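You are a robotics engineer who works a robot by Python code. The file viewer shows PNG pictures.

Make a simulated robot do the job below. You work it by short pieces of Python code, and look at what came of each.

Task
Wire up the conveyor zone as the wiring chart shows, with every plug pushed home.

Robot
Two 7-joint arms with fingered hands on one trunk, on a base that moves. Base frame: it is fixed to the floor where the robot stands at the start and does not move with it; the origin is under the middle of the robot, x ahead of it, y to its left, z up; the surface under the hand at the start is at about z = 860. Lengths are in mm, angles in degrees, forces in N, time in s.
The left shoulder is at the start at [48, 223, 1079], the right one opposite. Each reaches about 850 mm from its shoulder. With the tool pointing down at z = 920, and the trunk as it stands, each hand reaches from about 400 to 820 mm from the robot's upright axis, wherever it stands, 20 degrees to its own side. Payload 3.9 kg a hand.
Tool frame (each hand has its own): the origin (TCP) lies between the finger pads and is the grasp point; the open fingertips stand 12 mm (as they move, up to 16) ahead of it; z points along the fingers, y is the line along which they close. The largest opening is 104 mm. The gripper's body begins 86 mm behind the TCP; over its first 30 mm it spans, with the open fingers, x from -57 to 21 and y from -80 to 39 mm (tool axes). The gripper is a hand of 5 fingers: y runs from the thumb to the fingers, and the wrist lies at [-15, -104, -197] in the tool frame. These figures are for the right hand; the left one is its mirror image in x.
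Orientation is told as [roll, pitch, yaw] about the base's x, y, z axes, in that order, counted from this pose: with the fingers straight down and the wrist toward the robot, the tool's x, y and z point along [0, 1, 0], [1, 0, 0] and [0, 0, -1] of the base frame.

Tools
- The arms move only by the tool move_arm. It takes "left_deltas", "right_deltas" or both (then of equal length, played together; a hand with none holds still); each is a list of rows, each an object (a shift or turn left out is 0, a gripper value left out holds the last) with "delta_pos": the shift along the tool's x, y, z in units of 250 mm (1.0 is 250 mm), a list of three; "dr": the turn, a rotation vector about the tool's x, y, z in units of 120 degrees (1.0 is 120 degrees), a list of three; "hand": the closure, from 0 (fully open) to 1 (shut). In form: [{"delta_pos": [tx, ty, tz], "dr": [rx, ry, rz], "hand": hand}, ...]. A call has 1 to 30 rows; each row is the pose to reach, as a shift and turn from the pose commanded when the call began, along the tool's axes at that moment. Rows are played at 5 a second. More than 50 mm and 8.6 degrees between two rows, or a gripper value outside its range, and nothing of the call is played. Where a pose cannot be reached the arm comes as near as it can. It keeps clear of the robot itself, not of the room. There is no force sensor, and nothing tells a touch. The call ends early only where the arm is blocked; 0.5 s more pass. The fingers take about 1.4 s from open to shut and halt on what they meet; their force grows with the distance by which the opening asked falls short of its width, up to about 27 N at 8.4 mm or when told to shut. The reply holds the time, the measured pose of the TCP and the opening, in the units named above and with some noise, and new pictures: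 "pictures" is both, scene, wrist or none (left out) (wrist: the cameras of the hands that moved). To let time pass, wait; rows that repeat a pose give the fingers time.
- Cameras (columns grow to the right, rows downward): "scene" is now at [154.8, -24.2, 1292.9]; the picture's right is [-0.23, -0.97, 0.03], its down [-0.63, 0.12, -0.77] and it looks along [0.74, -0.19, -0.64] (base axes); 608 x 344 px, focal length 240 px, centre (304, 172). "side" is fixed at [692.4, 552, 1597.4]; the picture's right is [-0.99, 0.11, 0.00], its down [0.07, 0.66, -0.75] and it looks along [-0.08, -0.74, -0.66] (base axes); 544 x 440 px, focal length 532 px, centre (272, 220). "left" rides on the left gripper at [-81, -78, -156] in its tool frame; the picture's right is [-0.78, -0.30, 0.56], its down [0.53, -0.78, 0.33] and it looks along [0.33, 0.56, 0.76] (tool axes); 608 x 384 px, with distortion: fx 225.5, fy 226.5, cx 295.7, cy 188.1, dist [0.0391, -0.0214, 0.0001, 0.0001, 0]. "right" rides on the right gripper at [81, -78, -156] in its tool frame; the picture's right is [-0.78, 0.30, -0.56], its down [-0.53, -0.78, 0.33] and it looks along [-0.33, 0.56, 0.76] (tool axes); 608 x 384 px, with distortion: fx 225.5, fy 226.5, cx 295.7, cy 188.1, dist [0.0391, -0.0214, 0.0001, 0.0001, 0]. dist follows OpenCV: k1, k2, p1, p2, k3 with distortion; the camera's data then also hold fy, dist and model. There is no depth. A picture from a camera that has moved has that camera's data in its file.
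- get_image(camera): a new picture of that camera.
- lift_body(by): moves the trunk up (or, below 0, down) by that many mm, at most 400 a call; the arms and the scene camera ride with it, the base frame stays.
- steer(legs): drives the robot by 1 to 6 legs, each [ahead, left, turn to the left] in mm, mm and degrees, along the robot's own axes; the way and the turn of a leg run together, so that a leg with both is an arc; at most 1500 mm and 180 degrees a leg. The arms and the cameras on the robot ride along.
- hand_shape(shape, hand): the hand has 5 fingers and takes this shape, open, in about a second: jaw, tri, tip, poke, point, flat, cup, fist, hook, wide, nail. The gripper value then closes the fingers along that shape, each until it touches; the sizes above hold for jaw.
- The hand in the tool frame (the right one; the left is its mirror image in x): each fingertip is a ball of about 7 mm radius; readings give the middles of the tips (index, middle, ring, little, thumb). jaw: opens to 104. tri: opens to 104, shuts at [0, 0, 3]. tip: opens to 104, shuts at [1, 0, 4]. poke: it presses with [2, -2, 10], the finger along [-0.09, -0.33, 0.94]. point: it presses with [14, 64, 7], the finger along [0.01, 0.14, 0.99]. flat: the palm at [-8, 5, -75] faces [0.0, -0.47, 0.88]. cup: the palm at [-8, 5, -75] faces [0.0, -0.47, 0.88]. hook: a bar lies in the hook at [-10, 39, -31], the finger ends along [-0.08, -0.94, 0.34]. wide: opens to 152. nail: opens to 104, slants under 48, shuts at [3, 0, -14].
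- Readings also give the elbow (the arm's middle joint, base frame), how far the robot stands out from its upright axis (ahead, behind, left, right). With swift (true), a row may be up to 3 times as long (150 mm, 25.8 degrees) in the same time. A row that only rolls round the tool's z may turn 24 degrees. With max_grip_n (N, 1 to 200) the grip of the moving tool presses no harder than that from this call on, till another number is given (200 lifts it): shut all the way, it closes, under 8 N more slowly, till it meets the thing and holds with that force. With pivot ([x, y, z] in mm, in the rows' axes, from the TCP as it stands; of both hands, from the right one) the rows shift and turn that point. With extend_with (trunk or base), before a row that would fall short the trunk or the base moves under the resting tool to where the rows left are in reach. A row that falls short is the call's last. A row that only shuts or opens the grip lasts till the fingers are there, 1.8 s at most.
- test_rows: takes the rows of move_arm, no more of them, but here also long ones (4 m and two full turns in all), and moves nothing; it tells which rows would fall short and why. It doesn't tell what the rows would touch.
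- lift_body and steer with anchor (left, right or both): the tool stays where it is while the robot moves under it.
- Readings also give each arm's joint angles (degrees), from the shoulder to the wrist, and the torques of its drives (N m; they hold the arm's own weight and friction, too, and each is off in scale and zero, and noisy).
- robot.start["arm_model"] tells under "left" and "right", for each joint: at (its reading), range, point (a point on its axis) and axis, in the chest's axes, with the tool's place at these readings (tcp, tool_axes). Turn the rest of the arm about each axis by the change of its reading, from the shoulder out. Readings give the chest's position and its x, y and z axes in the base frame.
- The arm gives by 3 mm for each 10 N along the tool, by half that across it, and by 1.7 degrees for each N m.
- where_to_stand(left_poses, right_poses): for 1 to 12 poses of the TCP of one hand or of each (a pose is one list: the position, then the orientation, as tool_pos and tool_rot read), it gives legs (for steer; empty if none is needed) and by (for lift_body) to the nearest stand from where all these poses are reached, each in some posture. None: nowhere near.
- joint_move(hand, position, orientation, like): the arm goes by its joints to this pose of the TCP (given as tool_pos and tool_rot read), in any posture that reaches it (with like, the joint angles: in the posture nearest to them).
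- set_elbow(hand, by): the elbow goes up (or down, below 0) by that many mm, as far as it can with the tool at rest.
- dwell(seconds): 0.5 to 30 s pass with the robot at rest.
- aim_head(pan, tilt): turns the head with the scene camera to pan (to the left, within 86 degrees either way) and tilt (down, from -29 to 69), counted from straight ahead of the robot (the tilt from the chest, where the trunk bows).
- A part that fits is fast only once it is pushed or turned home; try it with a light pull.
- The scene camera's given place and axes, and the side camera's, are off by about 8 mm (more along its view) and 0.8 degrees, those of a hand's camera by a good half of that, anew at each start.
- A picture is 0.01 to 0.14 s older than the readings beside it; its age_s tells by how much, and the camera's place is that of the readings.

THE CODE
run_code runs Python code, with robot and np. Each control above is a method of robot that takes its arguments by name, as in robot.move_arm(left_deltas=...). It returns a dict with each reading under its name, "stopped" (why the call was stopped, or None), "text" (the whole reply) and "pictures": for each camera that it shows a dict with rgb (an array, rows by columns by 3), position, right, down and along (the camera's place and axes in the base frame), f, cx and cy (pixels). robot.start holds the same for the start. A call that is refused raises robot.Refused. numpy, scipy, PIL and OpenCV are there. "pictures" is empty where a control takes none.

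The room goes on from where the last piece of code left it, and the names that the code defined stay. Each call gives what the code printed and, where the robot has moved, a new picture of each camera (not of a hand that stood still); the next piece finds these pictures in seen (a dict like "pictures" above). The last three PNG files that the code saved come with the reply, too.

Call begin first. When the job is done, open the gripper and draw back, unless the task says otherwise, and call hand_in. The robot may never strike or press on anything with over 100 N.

Request:
begin()

```text
The code runs in /workdir/runs/start0.
clock: 0.0
left_tool_pos: [527.7, 59.7, 1121.1]
left_tool_rot: [0.0, 0.1, 0.1]
left_width: 103.5
left_shape: jaw
left_fingertips: [[-6.3, 57.9, 3.7], [11.1, 58.8, 3.9], [27.3, 59.2, -0.4], [43.3, 56.5, -19.7], [-0.2, -58.6, 1.5]]
left_joint angles: [115.8, 22.8, -69.8, 91.5, -107.4, 102.5, -116.3]
left_joint torques: [13.63, -1.1, 5.86, -0.62, -0.6, -0.16, -0.04]
left_elbow: [340.8, 333.6, 1181.4]
right_tool_pos: [451.3, -312.5, 1161.9]
right_tool_rot: [-0.1, 0.1, -0.1]
right_width: 103.5
right_shape: jaw
right_fingertips: [[6.7, 58.4, 2.6], [-11.0, 59.1, 3.9], [-27.9, 58.5, 0.3], [-42.4, 56.3, -19.3], [0.4, -58.9, 1.7]]
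right_joint angles: [107.2, 55.4, -44.0, 103.4, -100.7, 115.2, -140.7]
right_joint torques: [10.66, -3.3, 7.66, -2.3, -0.84, -0.76, -0.07]
right_elbow: [239.3, -483.8, 1126.1]
trunk travel left (down, up): [-200.0, 191.0]
robot x, y, heading: [1.7, 2.4, 0.0]
stands out: [605.0, 414.0, 405.0, 566.0]
chest position: [9.7, -2.1, 1083.5]
chest axes: [[0.9911, 0.0002, -0.1331], [0.0, 1.0, 0.0011], [0.1331, -0.0011, 0.9911]]
head pan, tilt: [-13.3, 32.5]
at 0 s; pictures: scene, right, left, side
```

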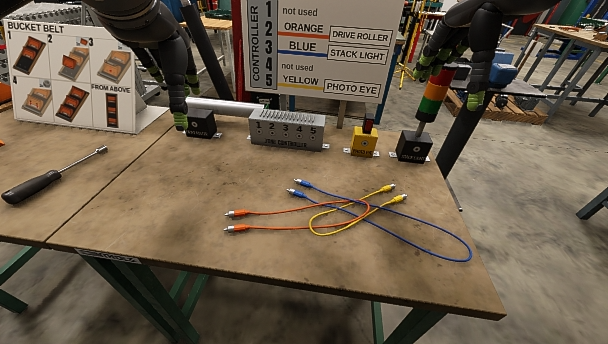

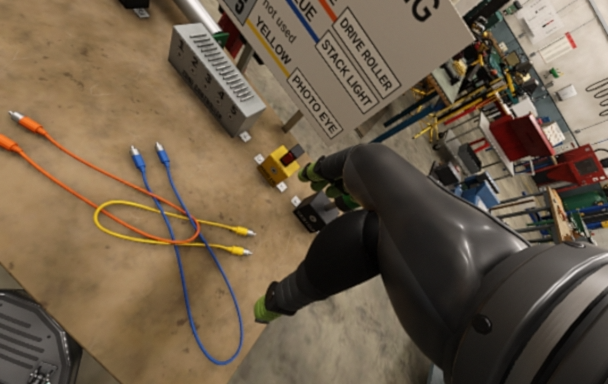

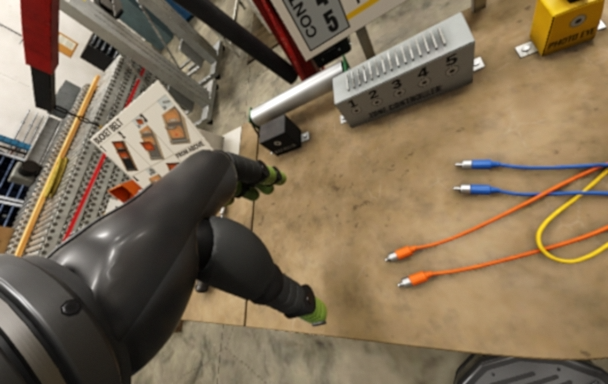

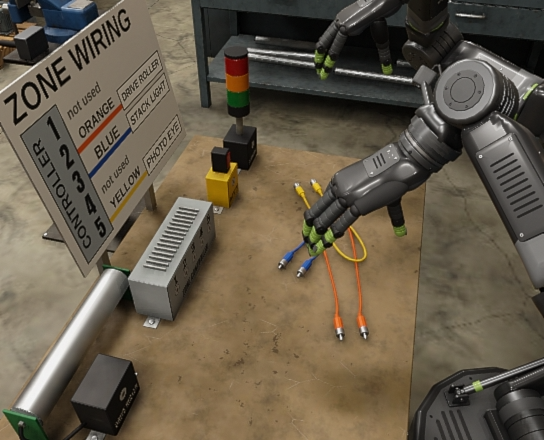

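```python
import numpy as np, cv2, os
from PIL import Image
print(robot.start.keys())
print(robot.start['text'])
print(robot.start['arm_model'])
for k,v in robot.start['pictures'].items():
    print(k,{a:b for a,b in v.items() if a!='rgb'}, v['rgb'].shape)
def save(img,name,box=None,s=3):
    if box is not None:
        x0,y0,x1,y1=box; img=img[y0:y1,x0:x1]
    im=cv2.resize(img,None,fx=s,fy=s,interpolation=cv2.INTER_CUBIC)
    Image.fromarray(im).save(name)
P=robot.start['pictures']
save(P['scene']['rgb'],'a.png',(160,0,500,290),4)
save(P['side']['rgb'],'b.png',None,2.5)
save(P['left']['rgb'],'c.png',(230,0,608,320),3.5)
```

```text
dict_keys(['stopped', 'text', 'clock', 'left_tool_pos', 'left_tool_rot', 'left_width', 'left_shape', 'left_fingertips', 'left_joint angles', 'left_joint torques', 'left_elbow', 'right_tool_pos', 'right_tool_rot', 'right_width', 'right_shape', 'right_fingertips', 'right_joint angles', 'right_joint torques', 'right_elbow', 'trunk travel left (down, up)', 'robot x, y, heading', 'stands out', 'chest position', 'chest axes', 'head pan, tilt', 'pictures', 'arm_model'])
clock: 0.0
left_tool_pos: [527.7, 59.7, 1121.1]
left_tool_rot: [0.0, 0.1, 0.1]
left_width: 103.5
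left_shape: jaw
left_fingertips: [[-6.3, 57.9, 3.7], [11.1, 58.8, 3.9], [27.3, 59.2, -0.4], [43.3, 56.5, -19.7], [-0.2, -58.6, 1.5]]
left_joint angles: [115.8, 22.8, -69.8, 91.5, -107.4, 102.5, -116.3]
left_joint torques: [13.63, -1.1, 5.86, -0.62, -0.6, -0.16, -0.04]
left_elbow: [340.8, 333.6, 1181.4]
right_tool_pos: [451.3, -312.5, 1161.9]
right_tool_rot: [-0.1, 0.1, -0.1]
right_width: 103.5
right_shape: jaw
right_fingertips: [[6.7, 58.4, 2.6], [-11.0, 59.1, 3.9], [-27.9, 58.5, 0.3], [-42.4, 56.3, -19.3], [0.4, -58.9, 1.7]]
right_joint angles: [107.2, 55.4, -44.0, 103.4, -100.7, 115.2, -140.7]
right_joint torques: [10.66, -3.3, 7.66, -2.3, -0.84, -0.76, -0.07]
right_elbow: [239.3, -483.8, 1126.1]
trunk travel left (down, up): [-200.0, 191.0]
robot x, y, heading: [1.7, 2.4, 0.0]
stands out: [605.0, 414.0, 405.0, 566.0]
chest position: [9.7, -2.1, 1083.5]
chest axes: [[0.9911, 0.0002, -0.1331], [0.0, 1.0, 0.0011], [0.1331, -0.0011, 0.9911]]
head pan, tilt: [-13.3, 32.5]
{'left': {'at': [115.8, 22.85, -69.82, 91.5, -107.36, 102.51, -116.33], 'range': [[-66.0, 170.0], [-23.0, 147.0], [-147.0, 147.0], [2.0, 144.0], [-164.0, 164.0], [-115.0, 115.0], [-172.0, 172.0]], 'point': [[38.0, 154.8, 0.3], [38.0, 224.3, 0.2], [119.5, 262.5, 39.7], [313.1, 334.3, 141.3], [344.8, 257.0, 194.1], [376.7, 77.2, 288.7], [415.4, 77.2, 249.6]], 'axis': [[-0.0002, -1.0, 0.0011], [-0.4369, 0.0011, 0.8995], [-0.829, -0.3886, -0.4022], [0.5305, -0.3188, -0.7854], [-0.1553, 0.8743, -0.4598], [0.6371, 0.4443, 0.6298], [-0.7034, 0.0011, 0.7108]], 'slides': [False, False, False, False, False, False, False], 'tcp': [506.6, 61.9, 107.2], 'tool_axes': [[0.0002, 1.0, -0.0014], [0.991, 0.0, 0.134], [0.134, -0.0014, -0.991]]}, 'right': {'at': [107.21, 55.43, -44.01, 103.37, -100.66, 115.2, -140.66], 'range':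 [[-66.0, 170.0], [-23.0, 147.0], [-147.0, 147.0], [2.0, 144.0], [-164.0, 164.0], [-115.0, 115.0], [-172.0, 172.0]], 'point': [[37.9, -152.3, 0.6], [37.9, -221.8, 0.7], [91.1, -302.7, 17.4], [222.0, -483.6, 73.4], [253.2, -442.2, 157.5], [293.9, -324.0, 320.8], [332.6, -324.1, 281.7]], 'axis': [[-0.0002, -1.0, 0.0011], [0.2976, -0.0011, -0.9547], [0.5415, -0.8234, 0.1698], [-0.7722, -0.4074, 0.4876], [0.1981, 0.5748, 0.794], [-0.4504, 0.7728, -0.4471], [0.7034, -0.0012, -0.7108]], 'slides': [False, False, False, False, False, False, False], 'tcp': [423.9, -309.3, 139.3], 'tool_axes': [[0.0003, 1.0, -0.0015], [0.991, 0.0, 0.134], [0.134, -0.0015, -0.991]]}}
scene {'position': array([ 154.8,  -24.2, 1292.9]), 'right': array([-0.2287, -0.973 ,  0.0296]), 'down': array([-0.6302,  0.1248, -0.7663]), 'along': array([ 0.7419, -0.1939, -0.6418]), 'f': 239.9, 'cx': 304.0, 'cy': 172.0, 'age_s': 0.015} (344, 608, 3)
right {'position': array([ 376. , -230.9, 1318.1]), 'right': array([ 0.2963, -0.7763,  0.5562]), 'down': array([-0.7772, -0.5346, -0.3321]), 'along': array([ 0.5551, -0.3338, -0.7618]), 'f': 225.5, 'cx': 295.7, 'cy': 188.1, 'fy': 226.5, 'dist': array([ 0.0391, -0.0214,  0.0001,  0.0001,  0.    ]), 'model': 'radial', 'age_s': 0.045} (384, 608, 3)
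left {'position': array([ 450.2,  -20.5, 1278.3]), 'right': array([-0.2975, -0.7756, -0.5566]), 'down': array([-0.7764,  0.5358, -0.3316]), 'along': array([ 0.5554,  0.3336, -0.7617]), 'f': 225.5, 'cx': 295.7, 'cy': 188.1, 'fy': 226.5, 'dist': array([ 0.0391, -0.0214,  0.0001,  0.0001,  0.    ]), 'model': 'radial', 'age_s': 0.041} (384, 608, 3)
side {'position': array([ 692.4,  552. , 1597.4]), 'right': array([-0.9943,  0.1064,  0.    ]), 'down': array([ 0.0705,  0.6589, -0.749 ]), 'along': array([-0.0797, -0.7447, -0.6626]), 'f': 532.2, 'cx': 272.0, 'cy': 220.0, 'age_s': 0.081} (440, 544, 3)
at 0 s; pictures: a.png, b.png, c.png
```

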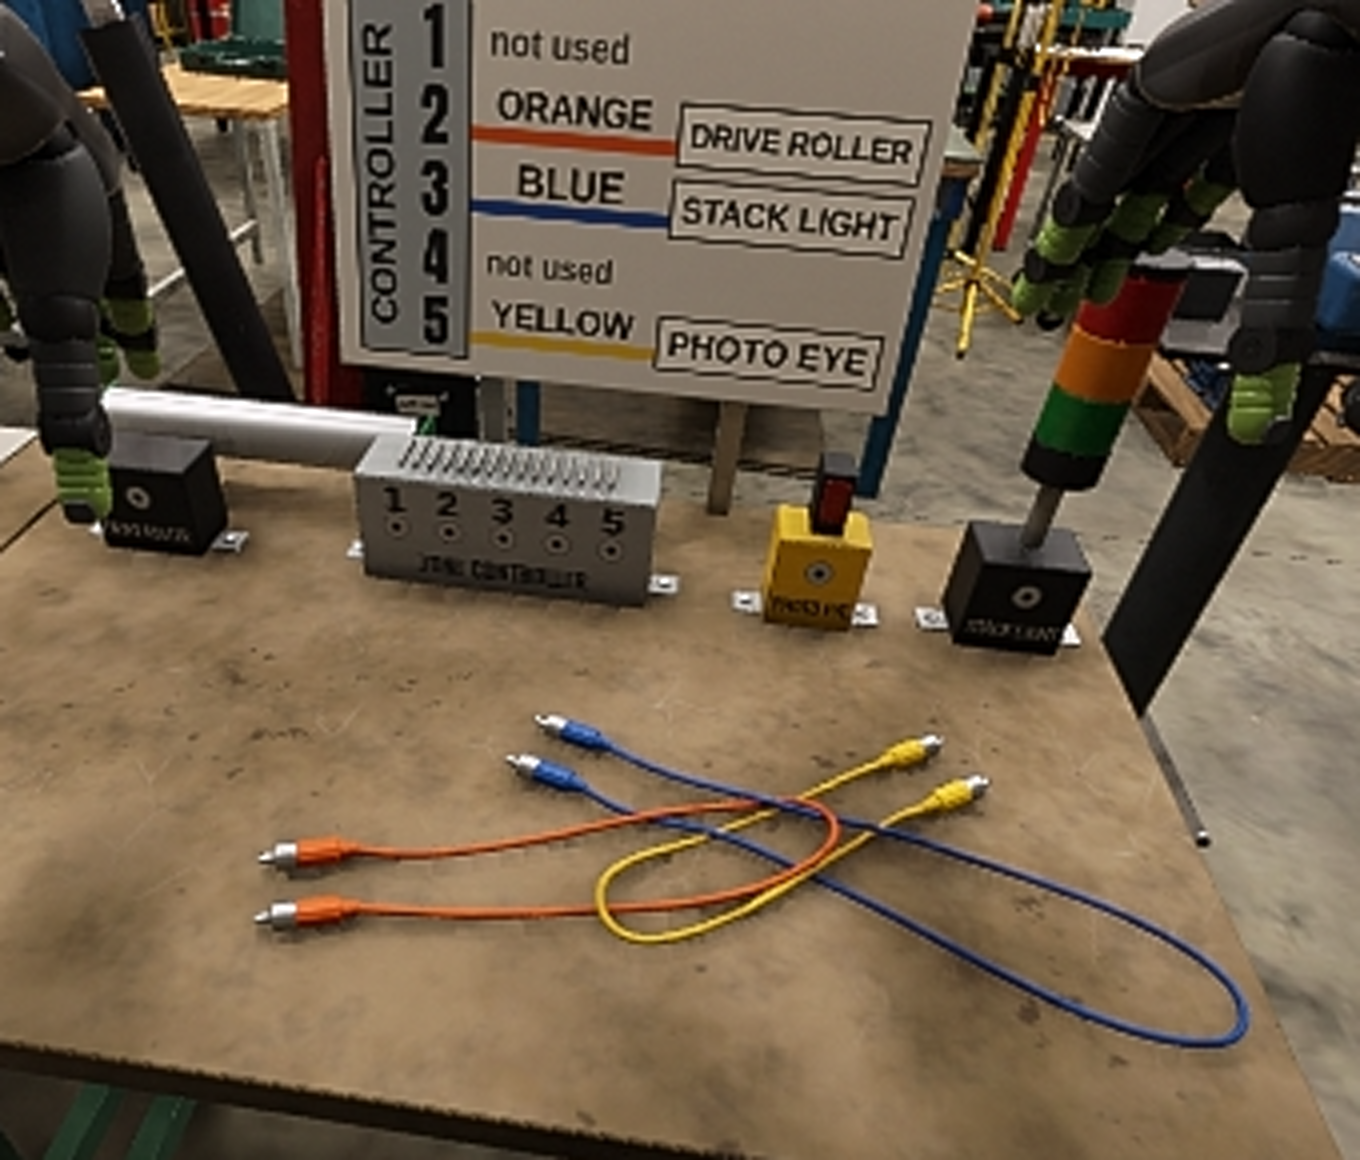

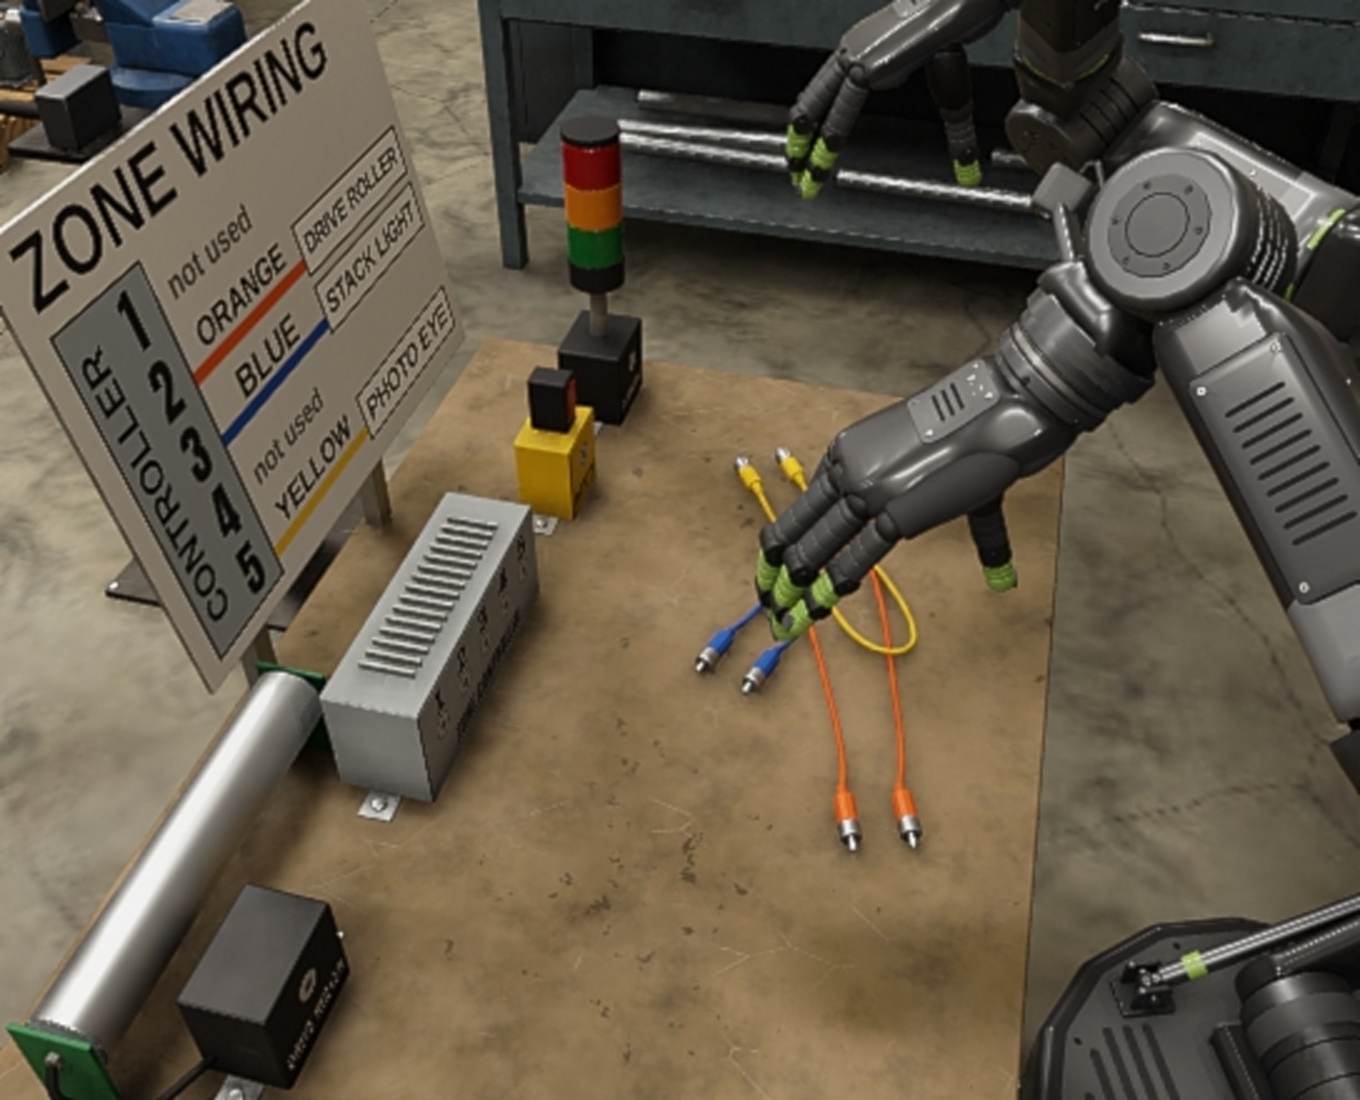

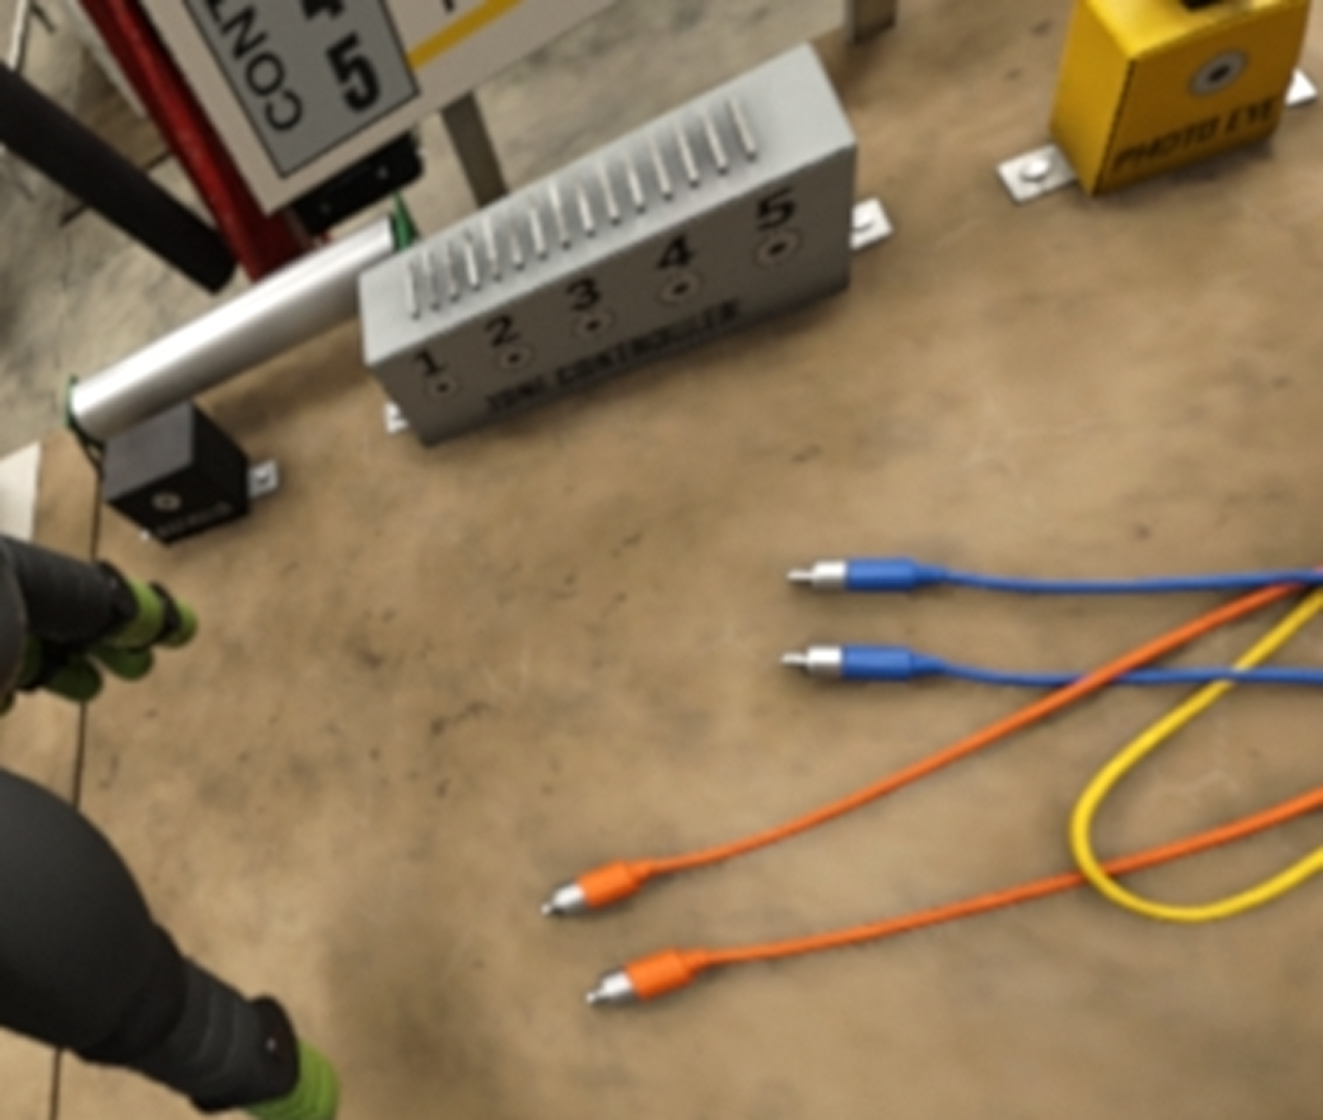

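```python
from scipy.spatial.transform import Rotation as Rot
from scipy.optimize import least_squares
np.set_printoptions(precision=2,suppress=True,linewidth=160)
R0=np.array([[0,1,0],[1,0,0],[0,0,-1.]]).T
def rpy2R(r): return Rot.from_euler('xyz',r,degrees=True).as_matrix()@R0
def R2rpy(R): return Rot.from_matrix(R@R0.T).as_euler('xyz',degrees=True)
def camK(c):
    return np.array([[c['f'],0,c['cx']],[0,c.get('fy',c['f']),c['cy']],[0,0,1.]]), np.array(c.get('dist',np.zeros(5)),float)
def camR(c):
    M=np.array([c['right'],c['down'],c['along']]).T
    u,s,vt=np.linalg.svd(M); return u@vt
def ray(c,uv):
    K,d=camK(c)
    p=cv2.undistortPoints(np.array([[uv]],float),K,d)[0,0]
    v=camR(c)@np.array([p[0],p[1],1.]); return np.array(c['position'],float),v/np.linalg.norm(v)
def proj(c,X):
    K,d=camK(c); X=np.atleast_2d(np.array(X,float))
    Xc=(X-c['position'])@camR(c)
    uv,_=cv2.projectPoints(Xc,np.zeros(3),np.zeros(3),K,d)
    return uv[:,0].squeeze()
def onz(c,uv,z):
    o,v=ray(c,uv); return o+v*(z-o[2])/v[2]
def tri(obs):
    A=np.zeros((3,3));b=np.zeros(3)
    for c,uv in obs:
        o,v=ray(c,uv); M=np.eye(3)-np.outer(v,v); A+=M;b+=M@o
    X=np.linalg.solve(A,b)
    return X,[np.round(proj(c,X)-uv,1) for c,uv in obs]
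sc=lambda u,v:(160+(u+.5)/4-.5,(v+.5)/4-.5)
sd=lambda u,v:((u+.5)/2.5-.5,(v+.5)/2.5-.5)
lf=lambda u,v:(230+(u+.5)/3.5-.5,(v+.5)/3.5-.5)
S,D,L=P['scene'],P['side'],P['left']
pts={'o1tip':[(S,sc(260,859)),(D,sd(852,848)),(L,lf(545,909))],
'o2tip':[(S,sc(256,919)),(D,sd(915,847)),(L,lf(590,998))],
'o1back':[(S,sc(357,850)),(D,sd(843,785)),(L,lf(652,868))],
'b1tip':[(S,sc(537,718)),(D,sd(698,671)),(L,lf(789,576))],
'b2tip':[(S,sc(508,759)),(D,sd(746,691)),(L,lf(782,659))],
's1':[(S,sc(396,525)),(D,sd(443,728)),(L,lf(441,387))],
's2':[(S,sc(449,531)),(L,lf(515,357))],
's3':[(S,sc(503,538)),(L,lf(593,325))],
's5':[(S,sc(611,550)),(L,lf(778,247))],
'dr':[(S,sc(138,497)),(D,sd(308,981)),(L,lf(166,501))],
'pe':[(S,sc(819,573)),(D,sd(583,457)),(L,lf(1218,73))],
'sl':[(S,sc(1026,596)),(D,sd(633,361))],
'cTL':[(S,sc(356,472)),(D,sd(418,715)),(L,lf(372,364))],
'cTR':[(S,sc(660,503)),(D,sd(531,505)),(L,lf(856,143))],
'cBL':[(S,sc(366,574)),(D,sd(433,801)),(L,lf(427,444))],
'y1tip':[(S,sc(942,740)),(D,sd(737,457))],
'y2tip':[(S,sc(988,779)),(D,sd(780,448))],
}
for k,o in pts.items(): print(k,*tri(o))
for uv in [(0,238),(250,280),(505,318),(437,133)]: print(onz(S,uv,860))
```

```text
o1tip [524.16  51.46 882.33] [array([ 1.3, -0.5]), array([2.1, 1.1]), array([-1.2, -1.2])]
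o2tip [484.2   53.36 881.56] [array([ 1.1, -0.3]), array([1.3, 0.6]), array([-1.2, -0.7])]
o1back [520.27   1.03 882.7 ] [array([ 0.6, -0.6]), array([1.8, 1.2]), array([-0.4, -1.3])]
b1tip [ 605.81 -115.68  882.2 ] [array([-0.1,  0.3]), array([1.3, 0.7]), array([-0.2, -2.2])]
b2tip [573.8  -91.53 882.32] [array([ 0. , -0.2]), array([1.2, 1. ]), array([ 0.1, -1.6])]
s1 [785.99 -45.39 924.31] [array([-0.2,  1.2]), array([ 0.7, -0.3]), array([-0.9, -1.9])]
s2 [753.02 -80.74 938.43] [array([-0.3,  0.1]), array([ 0.4, -0.4])]
s3 [ 743.39 -117.16  934.06] [array([-0.6,  0.2]), array([ 0.8, -0.8])]
s5 [ 720.5  -191.11  929.31] [array([-0.6,  0.3]), array([ 1.1, -1.2])]
dr [854.03 138.09 928.54] [array([0.6, 1.1]), array([1.6, 0.6]), array([-1.5, -1.7])]
pe [ 678.34 -335.89  918.32] [array([-0.4,  0.6]), array([0.6, 0.5]), array([ 0.4, -2.9])]
sl [ 626.4  -472.37  919.72] [array([ 0.4, -0.5]), array([0.1, 0.7])]
cTL [795.67 -22.11 963.6 ] [array([0. , 1.5]), array([1.2, 0.1]), array([-1.5, -2.6])]
cTR [ 720.67 -224.12  961.3 ] [array([-0.9,  1.1]), array([0.8, 0.7]), array([ 1.5, -4.7])]
cBL [797.15 -21.04 878.37] [array([0.4, 0.8]), array([0.9, 0. ]), array([-1.3, -1.2])]
y1tip [ 542.55 -372.51  877.36] [array([ 0.7, -0.8]), array([0.4, 1.2])]
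y2tip [ 502.9  -380.91  878.48] [array([ 0.6, -0.7]), array([0.3, 0.9])]
[572.25 497.86 860.  ]
[376.91  11.23 860.  ]
[ 221.44 -397.11  860.  ]
[ 775.1  -675.66  860.  ]
at 0 s; pictures: none, as the robot has not moved
```

```python
import time
st={'r':robot.start}
def upd(r):
    st['r']=r
    if r.get('stopped'): print('STOPPED:',r['stopped'])
    return r
def pose(h,r=None):
    r=r or st['r']; return np.array(r[h+'_tool_pos'],float), rpy2R(r[h+'_tool_rot'])
def show(h=None):
    r=st['r']
    for hh in ([h] if h else ['left','right']):
        print(hh,r[hh+'_tool_pos'],r[hh+'_tool_rot'],'w',r[hh+'_width'],'q',r[hh+'_joint angles'],'elb',r[hh+'_elbow'])
r=upd(robot.hand_shape(shape='tri',hand='left')); print(r['left_fingertips'])
r=upd(robot.hand_shape(shape='tip',hand='right')); print(r['right_fingertips'])
for c in [0.5,0.75,0.86,1.0]:
    r=upd(robot.move_arm(left_deltas=[{'hand':c}]*2,right_deltas=[{'hand':c}]*2))
    print(c,r['left_width'],r['left_fingertips']); print(c,r['right_width'],r['right_fingertips'])
print(r['text'])
r=robot.get_image(camera='side'); print(r.keys()); print(r['text'])
save(r['pictures']['side']['rgb'],'a.png',(250,0,544,300),4)
```

```text
[[-8.6, 58.6, 2.8], [9.1, 59.1, 3.8], [24.7, -8.0, -50.5], [36.9, -8.4, -55.6], [-0.2, -58.6, 1.5]]
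[[1.0, 58.4, 2.5], [-9.0, -4.2, -42.1], [-25.7, -7.9, -50.3], [-37.1, -7.6, -55.7], [0.4, -58.9, 1.7]]
0.5 51.6 [[-9.0, 34.0, 3.9], [9.2, 33.4, 4.2], [25.5, -6.7, -56.3], [37.3, -8.2, -61.3], [0.1, -33.9, 2.7]]
0.5 51.7 [[1.3, 33.2, 4.4], [-8.6, -4.3, -47.3], [-24.5, -6.5, -55.6], [-37.1, -8.5, -61.4], [-0.2, -33.7, 3.0]]
0.75 26.3 [[-9.2, 19.9, 3.7], [8.8, 20.6, 4.5], [25.3, -6.9, -54.1], [36.0, -7.7, -61.7], [0.1, -19.8, 3.1]]
0.75 23.3 [[-0.1, 19.2, 4.1], [-8.6, -4.3, -47.3], [-24.5, -6.5, -55.6], [-36.8, -7.5, -62.6], [-0.2, -20.2, 2.7]]
0.86 13.7 [[-7.9, 14.8, 3.3], [8.6, 13.9, 3.6], [25.3, -7.2, -55.8], [37.2, -8.5, -61.7], [0.1, -15.3, 3.1]]
0.86 14.5 [[0.8, 13.8, 4.8], [-8.6, -4.3, -47.3], [-24.5, -6.5, -55.6], [-36.8, -7.5, -62.6], [-0.3, -15.5, 2.9]]
1.0 0.1 [[-7.6, 2.6, 3.5], [8.8, 2.1, 3.3], [25.6, -7.2, -59.2], [36.2, -8.1, -65.5], [0.6, -1.7, 0.8]]
1.0 0.1 [[1.9, 1.8, 4.1], [-8.8, -4.0, -50.4], [-24.5, -7.8, -58.8], [-35.9, -8.2, -65.2], [-2.9, -3.4, 1.8]]
clock: 8.5
left_tool_pos: [528.0, 60.9, 1121.0]
left_tool_rot: [0.0, 0.1, 0.1]
left_width: 0.1
left_shape: tri
left_fingertips: [[-7.6, 2.6, 3.5], [8.8, 2.1, 3.3], [25.6, -7.2, -59.2], [36.2, -8.1, -65.5], [0.6, -1.7, 0.8]]
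left_joint angles: [115.9, 23.0, -69.7, 91.7, -107.2, 102.7, -116.3]
left_joint torques: [13.65, -1.29, 5.74, -0.56, -0.55, -0.17, -0.04]
left_elbow: [339.7, 334.7, 1181.6]
right_tool_pos: [449.5, -309.8, 1164.1]
right_tool_rot: [0.0, 0.1, -0.1]
right_width: 0.1
right_shape: tip
right_fingertips: [[1.9, 1.8, 4.1], [-8.8, -4.0, -50.4], [-24.5, -7.8, -58.8], [-35.9, -8.2, -65.2], [-2.9, -3.4, 1.8]]
right_joint angles: [107.5, 55.3, -44.0, 103.4, -100.5, 115.5, -140.4]
right_joint torques: [10.6, -3.28, 7.63, -2.38, -0.82, -0.69, -0.07]
right_elbow: [240.5, -482.4, 1128.0]
left joints allow a turn about the tool's z of: [50.0, -90.0]
right joints allow a turn about the tool's z of: [110.0, -30.0]
trunk travel left (down, up): [-200.0, 191.0]
robot x, y, heading: [1.7, 2.4, 0.0]
stands out: [572.0, 414.0, 406.0, 565.0]
chest position: [9.6, -2.1, 1083.5]
chest axes: [[0.9911, 0.0002, -0.1331], [0.0, 1.0, 0.0011], [0.1331, -0.0011, 0.9911]]
head pan, tilt: [-13.3, 32.5]
dict_keys(['stopped', 'text', 'taken', 'pictures'])
taken
at 9 s; pictures: scene, right, left, side, a.png
```

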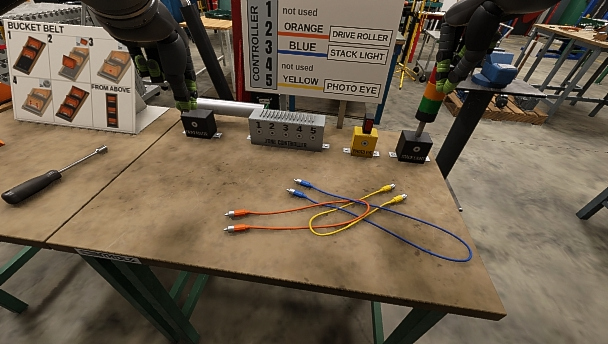

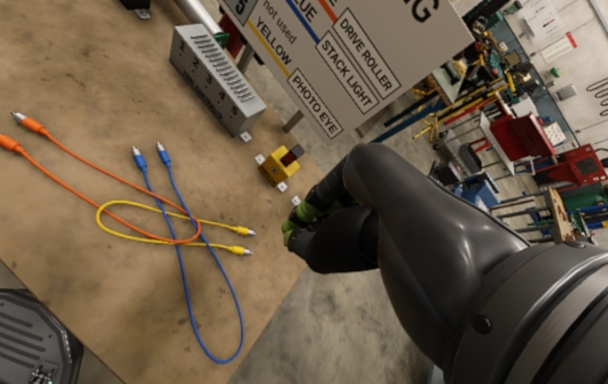

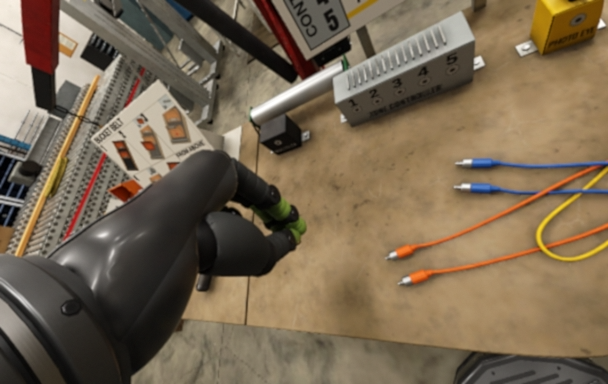

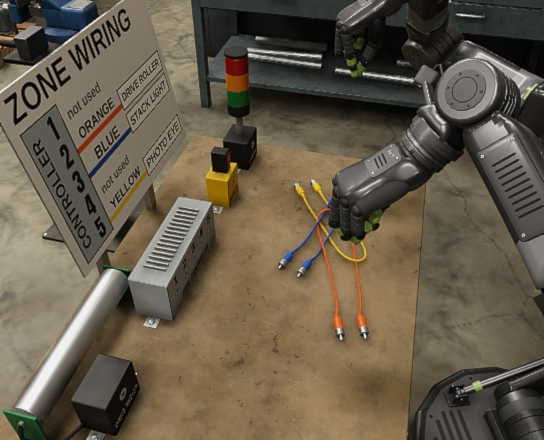

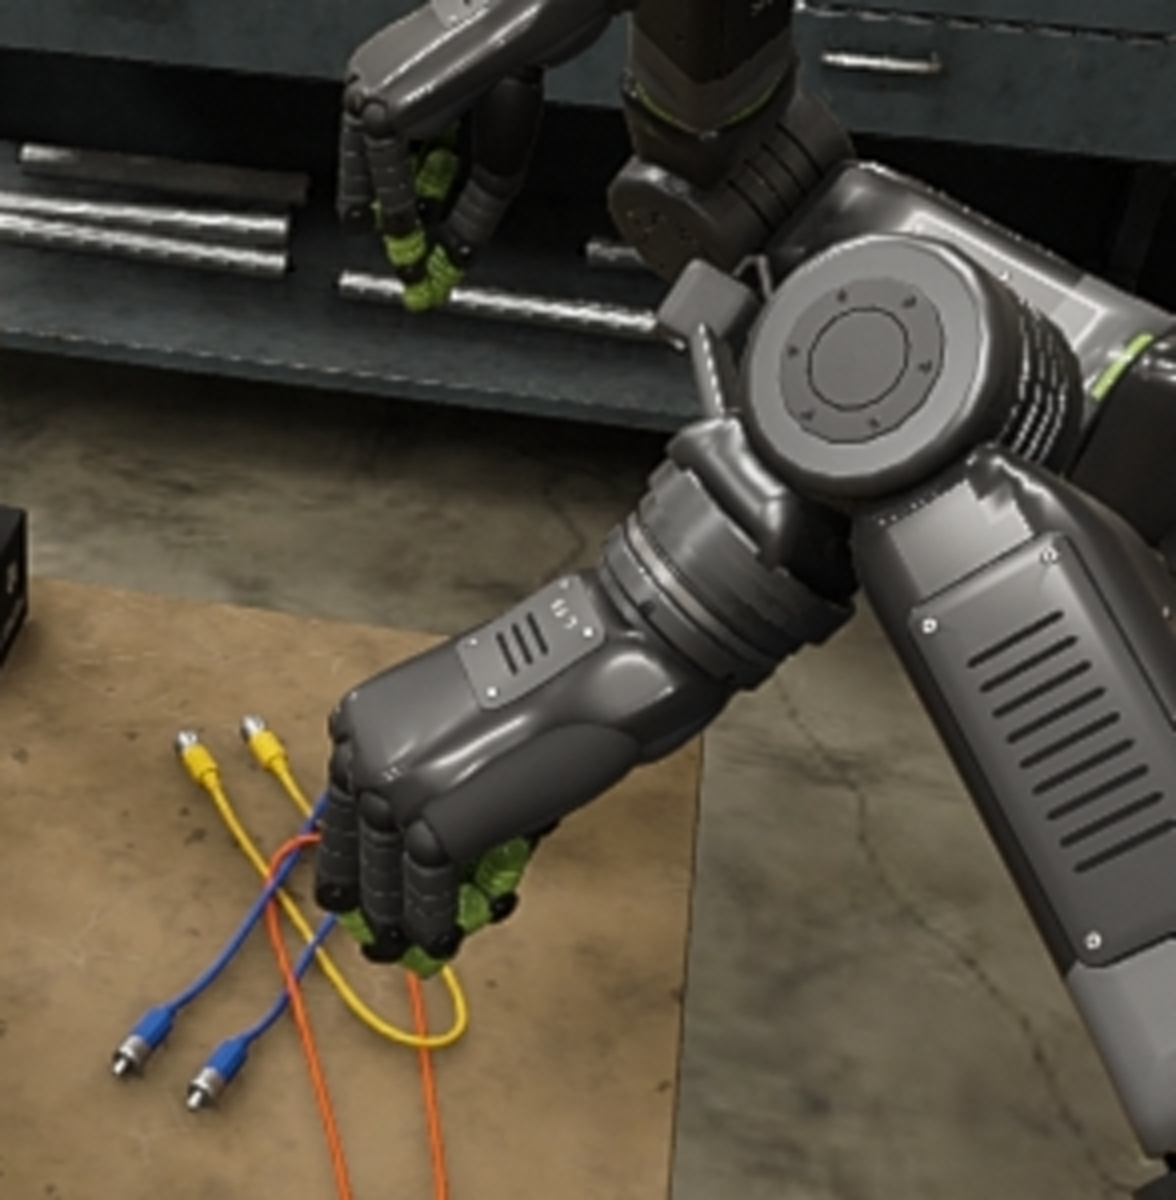

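```python
AM=robot.start['arm_model']
def fk_chest(h,q,all=False):
    m=AM[h]; R=np.eye(3); t=np.zeros(3); pts=[]
    for i in range(7):
        a=np.array(m['axis'][i]);a/=np.linalg.norm(a); p=np.array(m['point'][i])
        pts.append(R@p+t)
        Ri=Rot.from_rotvec(a*np.radians(q[i]-m['at'][i])).as_matrix()
        t=R@(p-Ri@p)+t; R=R@Ri
    T=np.array(m['tool_axes']).T; u,s,vt=np.linalg.svd(T); T=u@vt
    if all: return R@np.array(m['tcp'])+t,R@T,np.array(pts)
    return R@np.array(m['tcp'])+t,R@T
def chest(r=None):
    r=r or st['r']; return np.array(r['chest position']),np.array(r['chest axes']).T
def fk(h,q,ch=None):
    c,C=ch or chest(); p,R,pts=fk_chest(h,q,True); return C@p+c,C@R,pts@C.T+c
def ik(h,p,R,q0,ch=None,w=0.02):
    rg=np.array(AM[h]['range']); q0=np.array(q0,float)
    def f(q):
        pp,RR,_=fk(h,q,ch); return np.r_[pp-p,Rot.from_matrix(RR@R.T).as_rotvec()*300,w*(q-q0)]
    s=least_squares(f,np.clip(q0,rg[:,0]+3.1,rg[:,1]-3.1),bounds=(rg[:,0]+3,rg[:,1]-3))
    return s.x,np.linalg.norm(s.fun[:6])
def mkrows(h,p,R,hand=None,step=40,astep=7.5,base=None,n=None):
    p0,Rc=base or pose(h)
    d=Rc.T@(np.array(p,float)-p0); rv=Rot.from_matrix(Rc.T@R).as_rotvec()
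    n=n or max(1,int(np.ceil(max(np.linalg.norm(d)/step,np.degrees(np.linalg.norm(rv))/astep))))
    rows=[]
    for i in range(1,n+1):
        row={'delta_pos':list(d*i/n/250),'dr':list(np.degrees(rv)*i/n/120)}
        if hand is not None: row['hand']=hand
        rows.append(row)
    return rows
def goto(h,p,rpy=None,hand=None,step=40,astep=7.5,**kw):
    R=pose(h)[1] if rpy is None else (rpy if np.shape(rpy)==(3,3) else rpy2R(rpy))
    while True:
        rows=mkrows(h,p,R,hand,step,astep)
        r=upd(robot.move_arm(**{h+'_deltas':rows[:30]},**kw))
        if len(rows)<=30 or r['stopped']: break
    pp,RR=pose(h); e=np.linalg.norm(pp-p); ea=np.degrees(Rot.from_matrix(RR@R.T).magnitude())
    if e>3 or ea>1.5: print('goto miss',h,pp-p,ea, r['text'][:300])
    return r
def test(h,p,rpy):
    R=rpy if np.shape(rpy)==(3,3) else rpy2R(rpy)
    return robot.test_rows(**{h+'_deltas':mkrows(h,p,R)[:30]})['text']
for h,p,y in [('right',[524,25,885],-4),('right',[590,-135,885],-35),('right',[735,-72,925],-111),('right',[830,147,925],-111),('right',[605,-464,925],-111),
              ('left',[535,-345,885],10),('left',[700,-183,925],69),('left',[655,-327,925],69),('right',[655,-327,925],69),('right',[700,-183,925],69),('left',[830,147,925],-111),('left',[735,-72,925],-111)]:
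    q,e=ik(h,np.array(p,float),rpy2R([0,0,y]),st['r'][h+'_joint angles'])
    print(h,p,y,q.round(0),round(e,1),fk(h,q)[2][3].round(0))
    print('   ',test(h,np.array(p,float),[0,0,y]))
```

```text
right [524, 25, 885] -4 [  83.   12.  -73.   98. -140.  101. -102.] 0.0 [ 364. -271. 1005.]
    every row is in reach
right fingertips at the last pose, as now bent (base frame): [[526.0, 26.0, 881.0], [519.0, 15.0, 935.0], [515.0, 0.0, 944.0], [514.0, -11.0, 950.0], [520.0, 21.0, 883.0]]
right [590, -135, 885] -35 [  83.   24.  -69.   91. -141.  107.  -92.] 0.0 [ 346. -341. 1010.]
    every row is in reach
right fingertips at the last pose, as now bent (base frame): [[593.0, -135.0, 881.0], [582.0, -141.0, 935.0], [570.0, -152.0, 944.0], [563.0, -161.0, 950.0], [585.0, -136.0, 883.0]]
right [735, -72, 925] -111 [ 101.  -17.  -77.    7. -131.  108.  -53.] 101.4 [ 355. -112. 1102.]
    right hand would fall short: row 12, 13, 14, 15 (row 12: the arm is stretched; short by 19.0 mm and 5.0 degrees; no clear posture reaches the last pose from here; it does with the base 141.0 mm ahead and 141.0 to the left; with extend_with the robot looks for a place from which the rows are in reach)
right fingertips at the last pose, as now bent (base frame): [[736.0, -75.0, 921.0], [728.0, -66.0, 975.0], [714.0, -57.0, 984.0], [704.0, -52.0, 990.0], [734.0, -68.0, 923.0]]
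right [830, 147, 925] -111 [ 102.  -20.  -90.   18. -111.   96.  -37.] 249.3 [ 347.  -93. 1101.]
    right hand would fall short: row 10, 11, 12, 13, 14, 15, 16, 17 (row 10: the arm would meet the other arm; short by 20.0 mm and 3.0 degrees; no clear posture reaches the last pose from here; it does with the base 318.0 mm ahead and 318.0 to the left; with extend_with the robot looks for a place from which the rows are in reach)
right fingertips at the last pose, as now bent (base frame): [[831.0, 144.0, 922.0], [823.0, 154.0, 976.0], [809.0, 162.0, 985.0], [799.0, 167.0, 991.0], [828.0, 151.0, 924.0]]
right [605, -464, 925] -111 [ 101.   34.  -88.   44. -125.  112.  -67.] 0.0 [ 328. -393. 1097.]
    every row is in reach
right fingertips at the last pose, as now bent (base frame): [[607.0, -467.0, 921.0], [599.0, -458.0, 975.0], [585.0, -449.0, 984.0], [575.0, -444.0, 990.0], [604.0, -460.0, 923.0]]
left [535, -345, 885] 10 [  97.  -20.  -90.   63. -129.   79.  -86.] 116.3 [ 348.   91. 1075.]
    left hand would fall short: row 9, 10, 11, 12 (row 9: the arm would meet the robot's body; short by 33.0 mm and 1.0 degrees; no clear posture reaches the last pose from here; it does with the base 0.0 mm ahead and -200.0 to the left; with extend_with the robot looks for a place from which the rows are in reach)
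left fingertips at the last pose, as now bent (base frame): [[538.0, -353.0, 882.0], [534.0, -336.0, 883.0], [523.0, -322.0, 945.0], [520.0, -311.0, 951.0], [532.0, -346.0, 885.0]]
left [700, -183, 925] 69 [ 102.  -20.  -90.   35. -119.   96.  -62.] 138.0 [ 347.   91. 1103.]
    left hand would fall short: row 6, 7, 8, 9, 10 (row 6: the arm would meet the robot's body; short by 4.0 mm and 1.0 degrees; no clear posture reaches the last pose from here; it does with the base 141.0 mm ahead and -141.0 to the left; with extend_with the robot looks for a place from which the rows are in reach)
left fingertips at the last pose, as now bent (base frame): [[708.0, -184.0, 922.0], [692.0, -179.0, 923.0], [673.0, -181.0, 985.0], [663.0, -178.0, 991.0], [699.0, -186.0, 925.0]]
left [655, -327, 925] 69 [ 103.  -20.  -90.   47. -114.   93.  -49.] 216.1 [ 347.   91. 1107.]
    left hand would fall short: row 6, 7, 8, 9, 10, 11, 12 (row 6: joint 2 at its end (1 is at the shoulder); short by 9.0 mm and 1.0 degrees; no clear posture reaches the last pose from here; it does with the base 212.0 mm ahead and -212.0 to the left; with extend_with the robot looks for a place from which the rows are in reach)
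left fingertips at the last pose, as now bent (base frame): [[663.0, -328.0, 922.0], [646.0, -322.0, 923.0], [628.0, -325.0, 985.0], [617.0, -322.0, 991.0], [653.0, -329.0, 925.0]]
right [655, -327, 925] 69 [ 132.   47. -144.  100. -104.   16. -169.] 192.6 [ 250. -454. 1196.]
    right hand would fall short: row 4, 5, 6, 7, 8, 9, 10 (row 4: joint 7 at its end (1 is at the shoulder); short by 8.0 mm and 2.0 degrees; another posture of the arm reaches the last pose; with extend_with the robot looks for a place from which the rows are in reach)
right fingertips at the last pose, as now bent (base frame): [[654.0, -325.0, 921.0], [662.0, -335.0, 975.0], [676.0, -343.0, 984.0], [686.0, -348.0, 990.0], [657.0, -333.0, 923.0]]
right [700, -183, 925] 69 [ 130.   29. -144.   92.  -91.   10. -169.] 164.8 [ 305. -370. 1221.]
    right hand would fall short: row 5, 6, 7, 8, 9, 10 (row 5: joint 7 at its end (1 is at the shoulder); short by 20.0 mm and 4.0 degrees; another posture of the arm reaches the last pose; with extend_with the robot looks for a place from which the rows are in reach)
right fingertips at the last pose, as now bent (base frame): [[699.0, -181.0, 921.0], [707.0, -191.0, 975.0], [721.0, -199.0, 984.0], [731.0, -204.0, 990.0], [702.0, -189.0, 923.0]]
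left [830, 147, 925] -111 [  99.    8. -144.    5. -161.  -84. -114.] 196.3 [ 374.  253. 1072.]
    left hand would fall short: row 6, 7, 8, 9, 10, 11, 12, 13, 14, 15 (row 6: joint 7 at its end (1 is at the shoulder); short by 23.0 mm and 7.0 degrees; no clear posture reaches the last pose from here; it does with the base 300.0 mm ahead and 0.0 to the left; with extend_with the robot looks for a place from which the rows are in reach)
left fingertips at the last pose, as now bent (base frame): [[821.0, 146.0, 922.0], [838.0, 141.0, 923.0], [856.0, 144.0, 985.0], [866.0, 141.0, 991.0], [831.0, 148.0, 925.0]]
left [735, -72, 925] -111 [ 106.   -7. -144.   18. -161.  -74. -102.] 139.4 [ 370.  173. 1108.]
    left hand would fall short: row 7, 8, 9, 10, 11, 12, 13, 14, 15 (row 7: joint 7 at its end (1 is at the shoulder); short by 19.0 mm and 7.0 degrees; no clear posture reaches the last pose from here; it does with the base 200.0 mm ahead and 0.0 to the left; with extend_with the robot looks for a place from which the rows are in reach)
left fingertips at the last pose, as now bent (base frame): [[726.0, -73.0, 922.0], [742.0, -78.0, 923.0], [760.0, -75.0, 985.0], [771.0, -78.0, 991.0], [735.0, -71.0, 925.0]]
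at 9 s; pictures: scene, side
```

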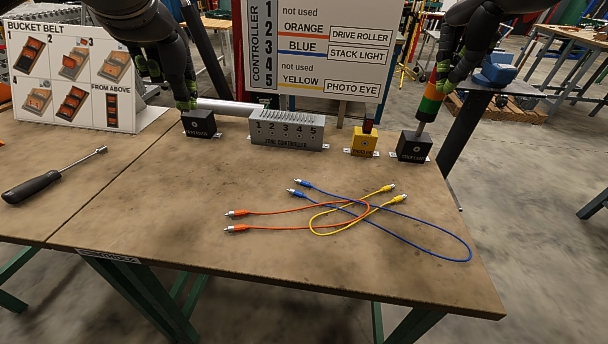

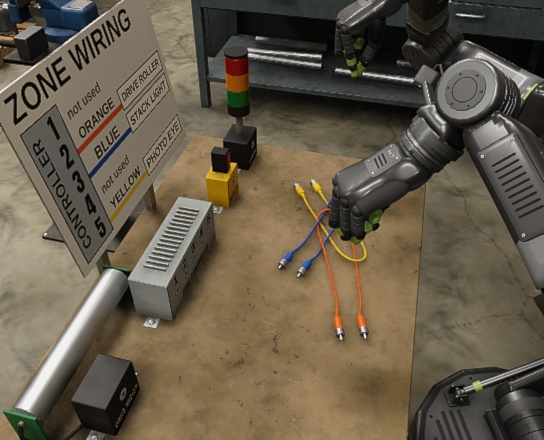

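```python
r=upd(robot.move_arm(left_deltas=[{'hand':0.7}],right_deltas=[{'hand':0.7}]))
r=upd(robot.hand_shape(shape='tri',hand='right'))
ps=[];cs=[]
for i in range(5):
    r=upd(robot.dwell(seconds=0.5)); ps.append(r['right_tool_pos']+r['right_tool_rot']+r['robot x, y, heading'])
    c=robot.get_image(camera='right')['pictures']['right']; cs.append(np.r_[c['position'],c['along']*100])
print(np.array(ps)); print(np.array(cs))
views=[]
def snap(cam,n=1,store=True):
    cs=[robot.get_image(camera=cam)['pictures'][cam] for i in range(n)]
    c=dict(cs[0]); c['cam']=cam
    if n>1:
        c['rgb']=np.mean([x['rgb'].astype(np.float32) for x in cs],0).round().astype(np.uint8)
        for k in ['position','right','down','along']: c[k]=np.mean([x[k] for x in cs],0)
    c['rd']={k:v for k,v in st['r'].items() if k not in('pictures','text','arm_model')}
    if store: c['id']=len(views); views.append(c)
    return c
r=upd(robot.move_arm(right_deltas=[{'hand':0.7}]))
goto('left',[520,260,1100],[0,0,0])
snap('side',4); snap('scene',4)
for p,o in [([480,-250,1060],[0,0,0]),([540,-200,1020],[0,0,-25]),([560,-230,1010],[0,0,-55])]:
    goto('right',p,o); upd(robot.dwell(seconds=0.5)); snap('right',3); show('right')
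save(np.vstack([views[-3]['rgb'],views[-2]['rgb'],views[-1]['rgb']]),'a.png',None,1.5)
```

```text
[[ 449.6 -309.8 1164.1    0.     0.1   -0.1    1.7    2.4    0. ]
 [ 449.5 -309.8 1164.1    0.     0.1   -0.1    1.7    2.4    0. ]
 [ 449.5 -309.8 1164.1    0.     0.1   -0.1    1.7    2.4    0. ]
 [ 449.5 -309.8 1164.1    0.     0.1   -0.1    1.7    2.4    0. ]
 [ 449.5 -309.8 1164.1    0.     0.1   -0.1    1.7    2.4    0. ]]
[[ 372.3  -230.2  1320.4    55.54  -33.29  -76.2 ]
 [ 372.3  -230.3  1320.4    55.53  -33.29  -76.2 ]
 [ 372.3  -230.2  1320.4    55.54  -33.29  -76.2 ]
 [ 372.3  -230.3  1320.4    55.54  -33.29  -76.2 ]
 [ 372.3  -230.3  1320.4    55.53  -33.29  -76.2 ]]
right [480.7, -252.2, 1059.3] [-0.1, 0.1, -0.1] w 30.7 q [100.1, 57.2, -59.2, 114.4, -105.6, 98.3, -128.8] elb [236.5, -489.7, 1105.4]
goto miss right [0.8 1.9 2.6] 0.0 clock: 21.6
left_tool_pos: [519.1, 258.0, 1099.6]
left_tool_rot: [-0.1, 0.1, 0.1]
left_width: 29.5
left_shape: tri
left_fingertips: [[-8.9, 23.2, 3.4], [8.8, 22.2, 4.2], [25.1, -7.3, -55.3], [35.8, -7.9, -61.3], [-1.1, -22.9, 2.1]]
left_joint angles: [110.5, 53.3, -68.3, 102.1, -102.9, 95.3, -134.5]
right [541.2, -198.2, 1023.0] [0.0, -0.3, -24.9] w 30.7 q [102.9, 40.7, -73.5, 104.7, -118.9, 105.1, -100.5] elb [303.3, -423.3, 1120.3]
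goto miss right [-2.  -2.1 -2.9] 0.14142134726243094 clock: 23.6
left_tool_pos: [519.0, 257.9, 1099.9]
left_tool_rot: [-0.1, 0.1, 0.1]
left_width: 29.5
left_shape: tri
left_fingertips: [[-8.9, 23.2, 3.4], [8.8, 22.2, 4.2], [25.1, -7.3, -55.3], [35.8, -7.9, -61.3], [-1.1, -22.9, 2.1]]
left_joint angles: [109.0, 53.2, -67.0, 102.3, -103.7, 95.7, -134.6]
right [558.3, -231.7, 1006.9] [-0.1, 0.1, -54.7] w 30.7 q [115.2, 35.9, -95.4, 93.6, -110.3, 107.0, -74.5] elb [307.1, -398.3, 1178.4]
at 24 s; pictures: scene, right, left, side, a.png
```

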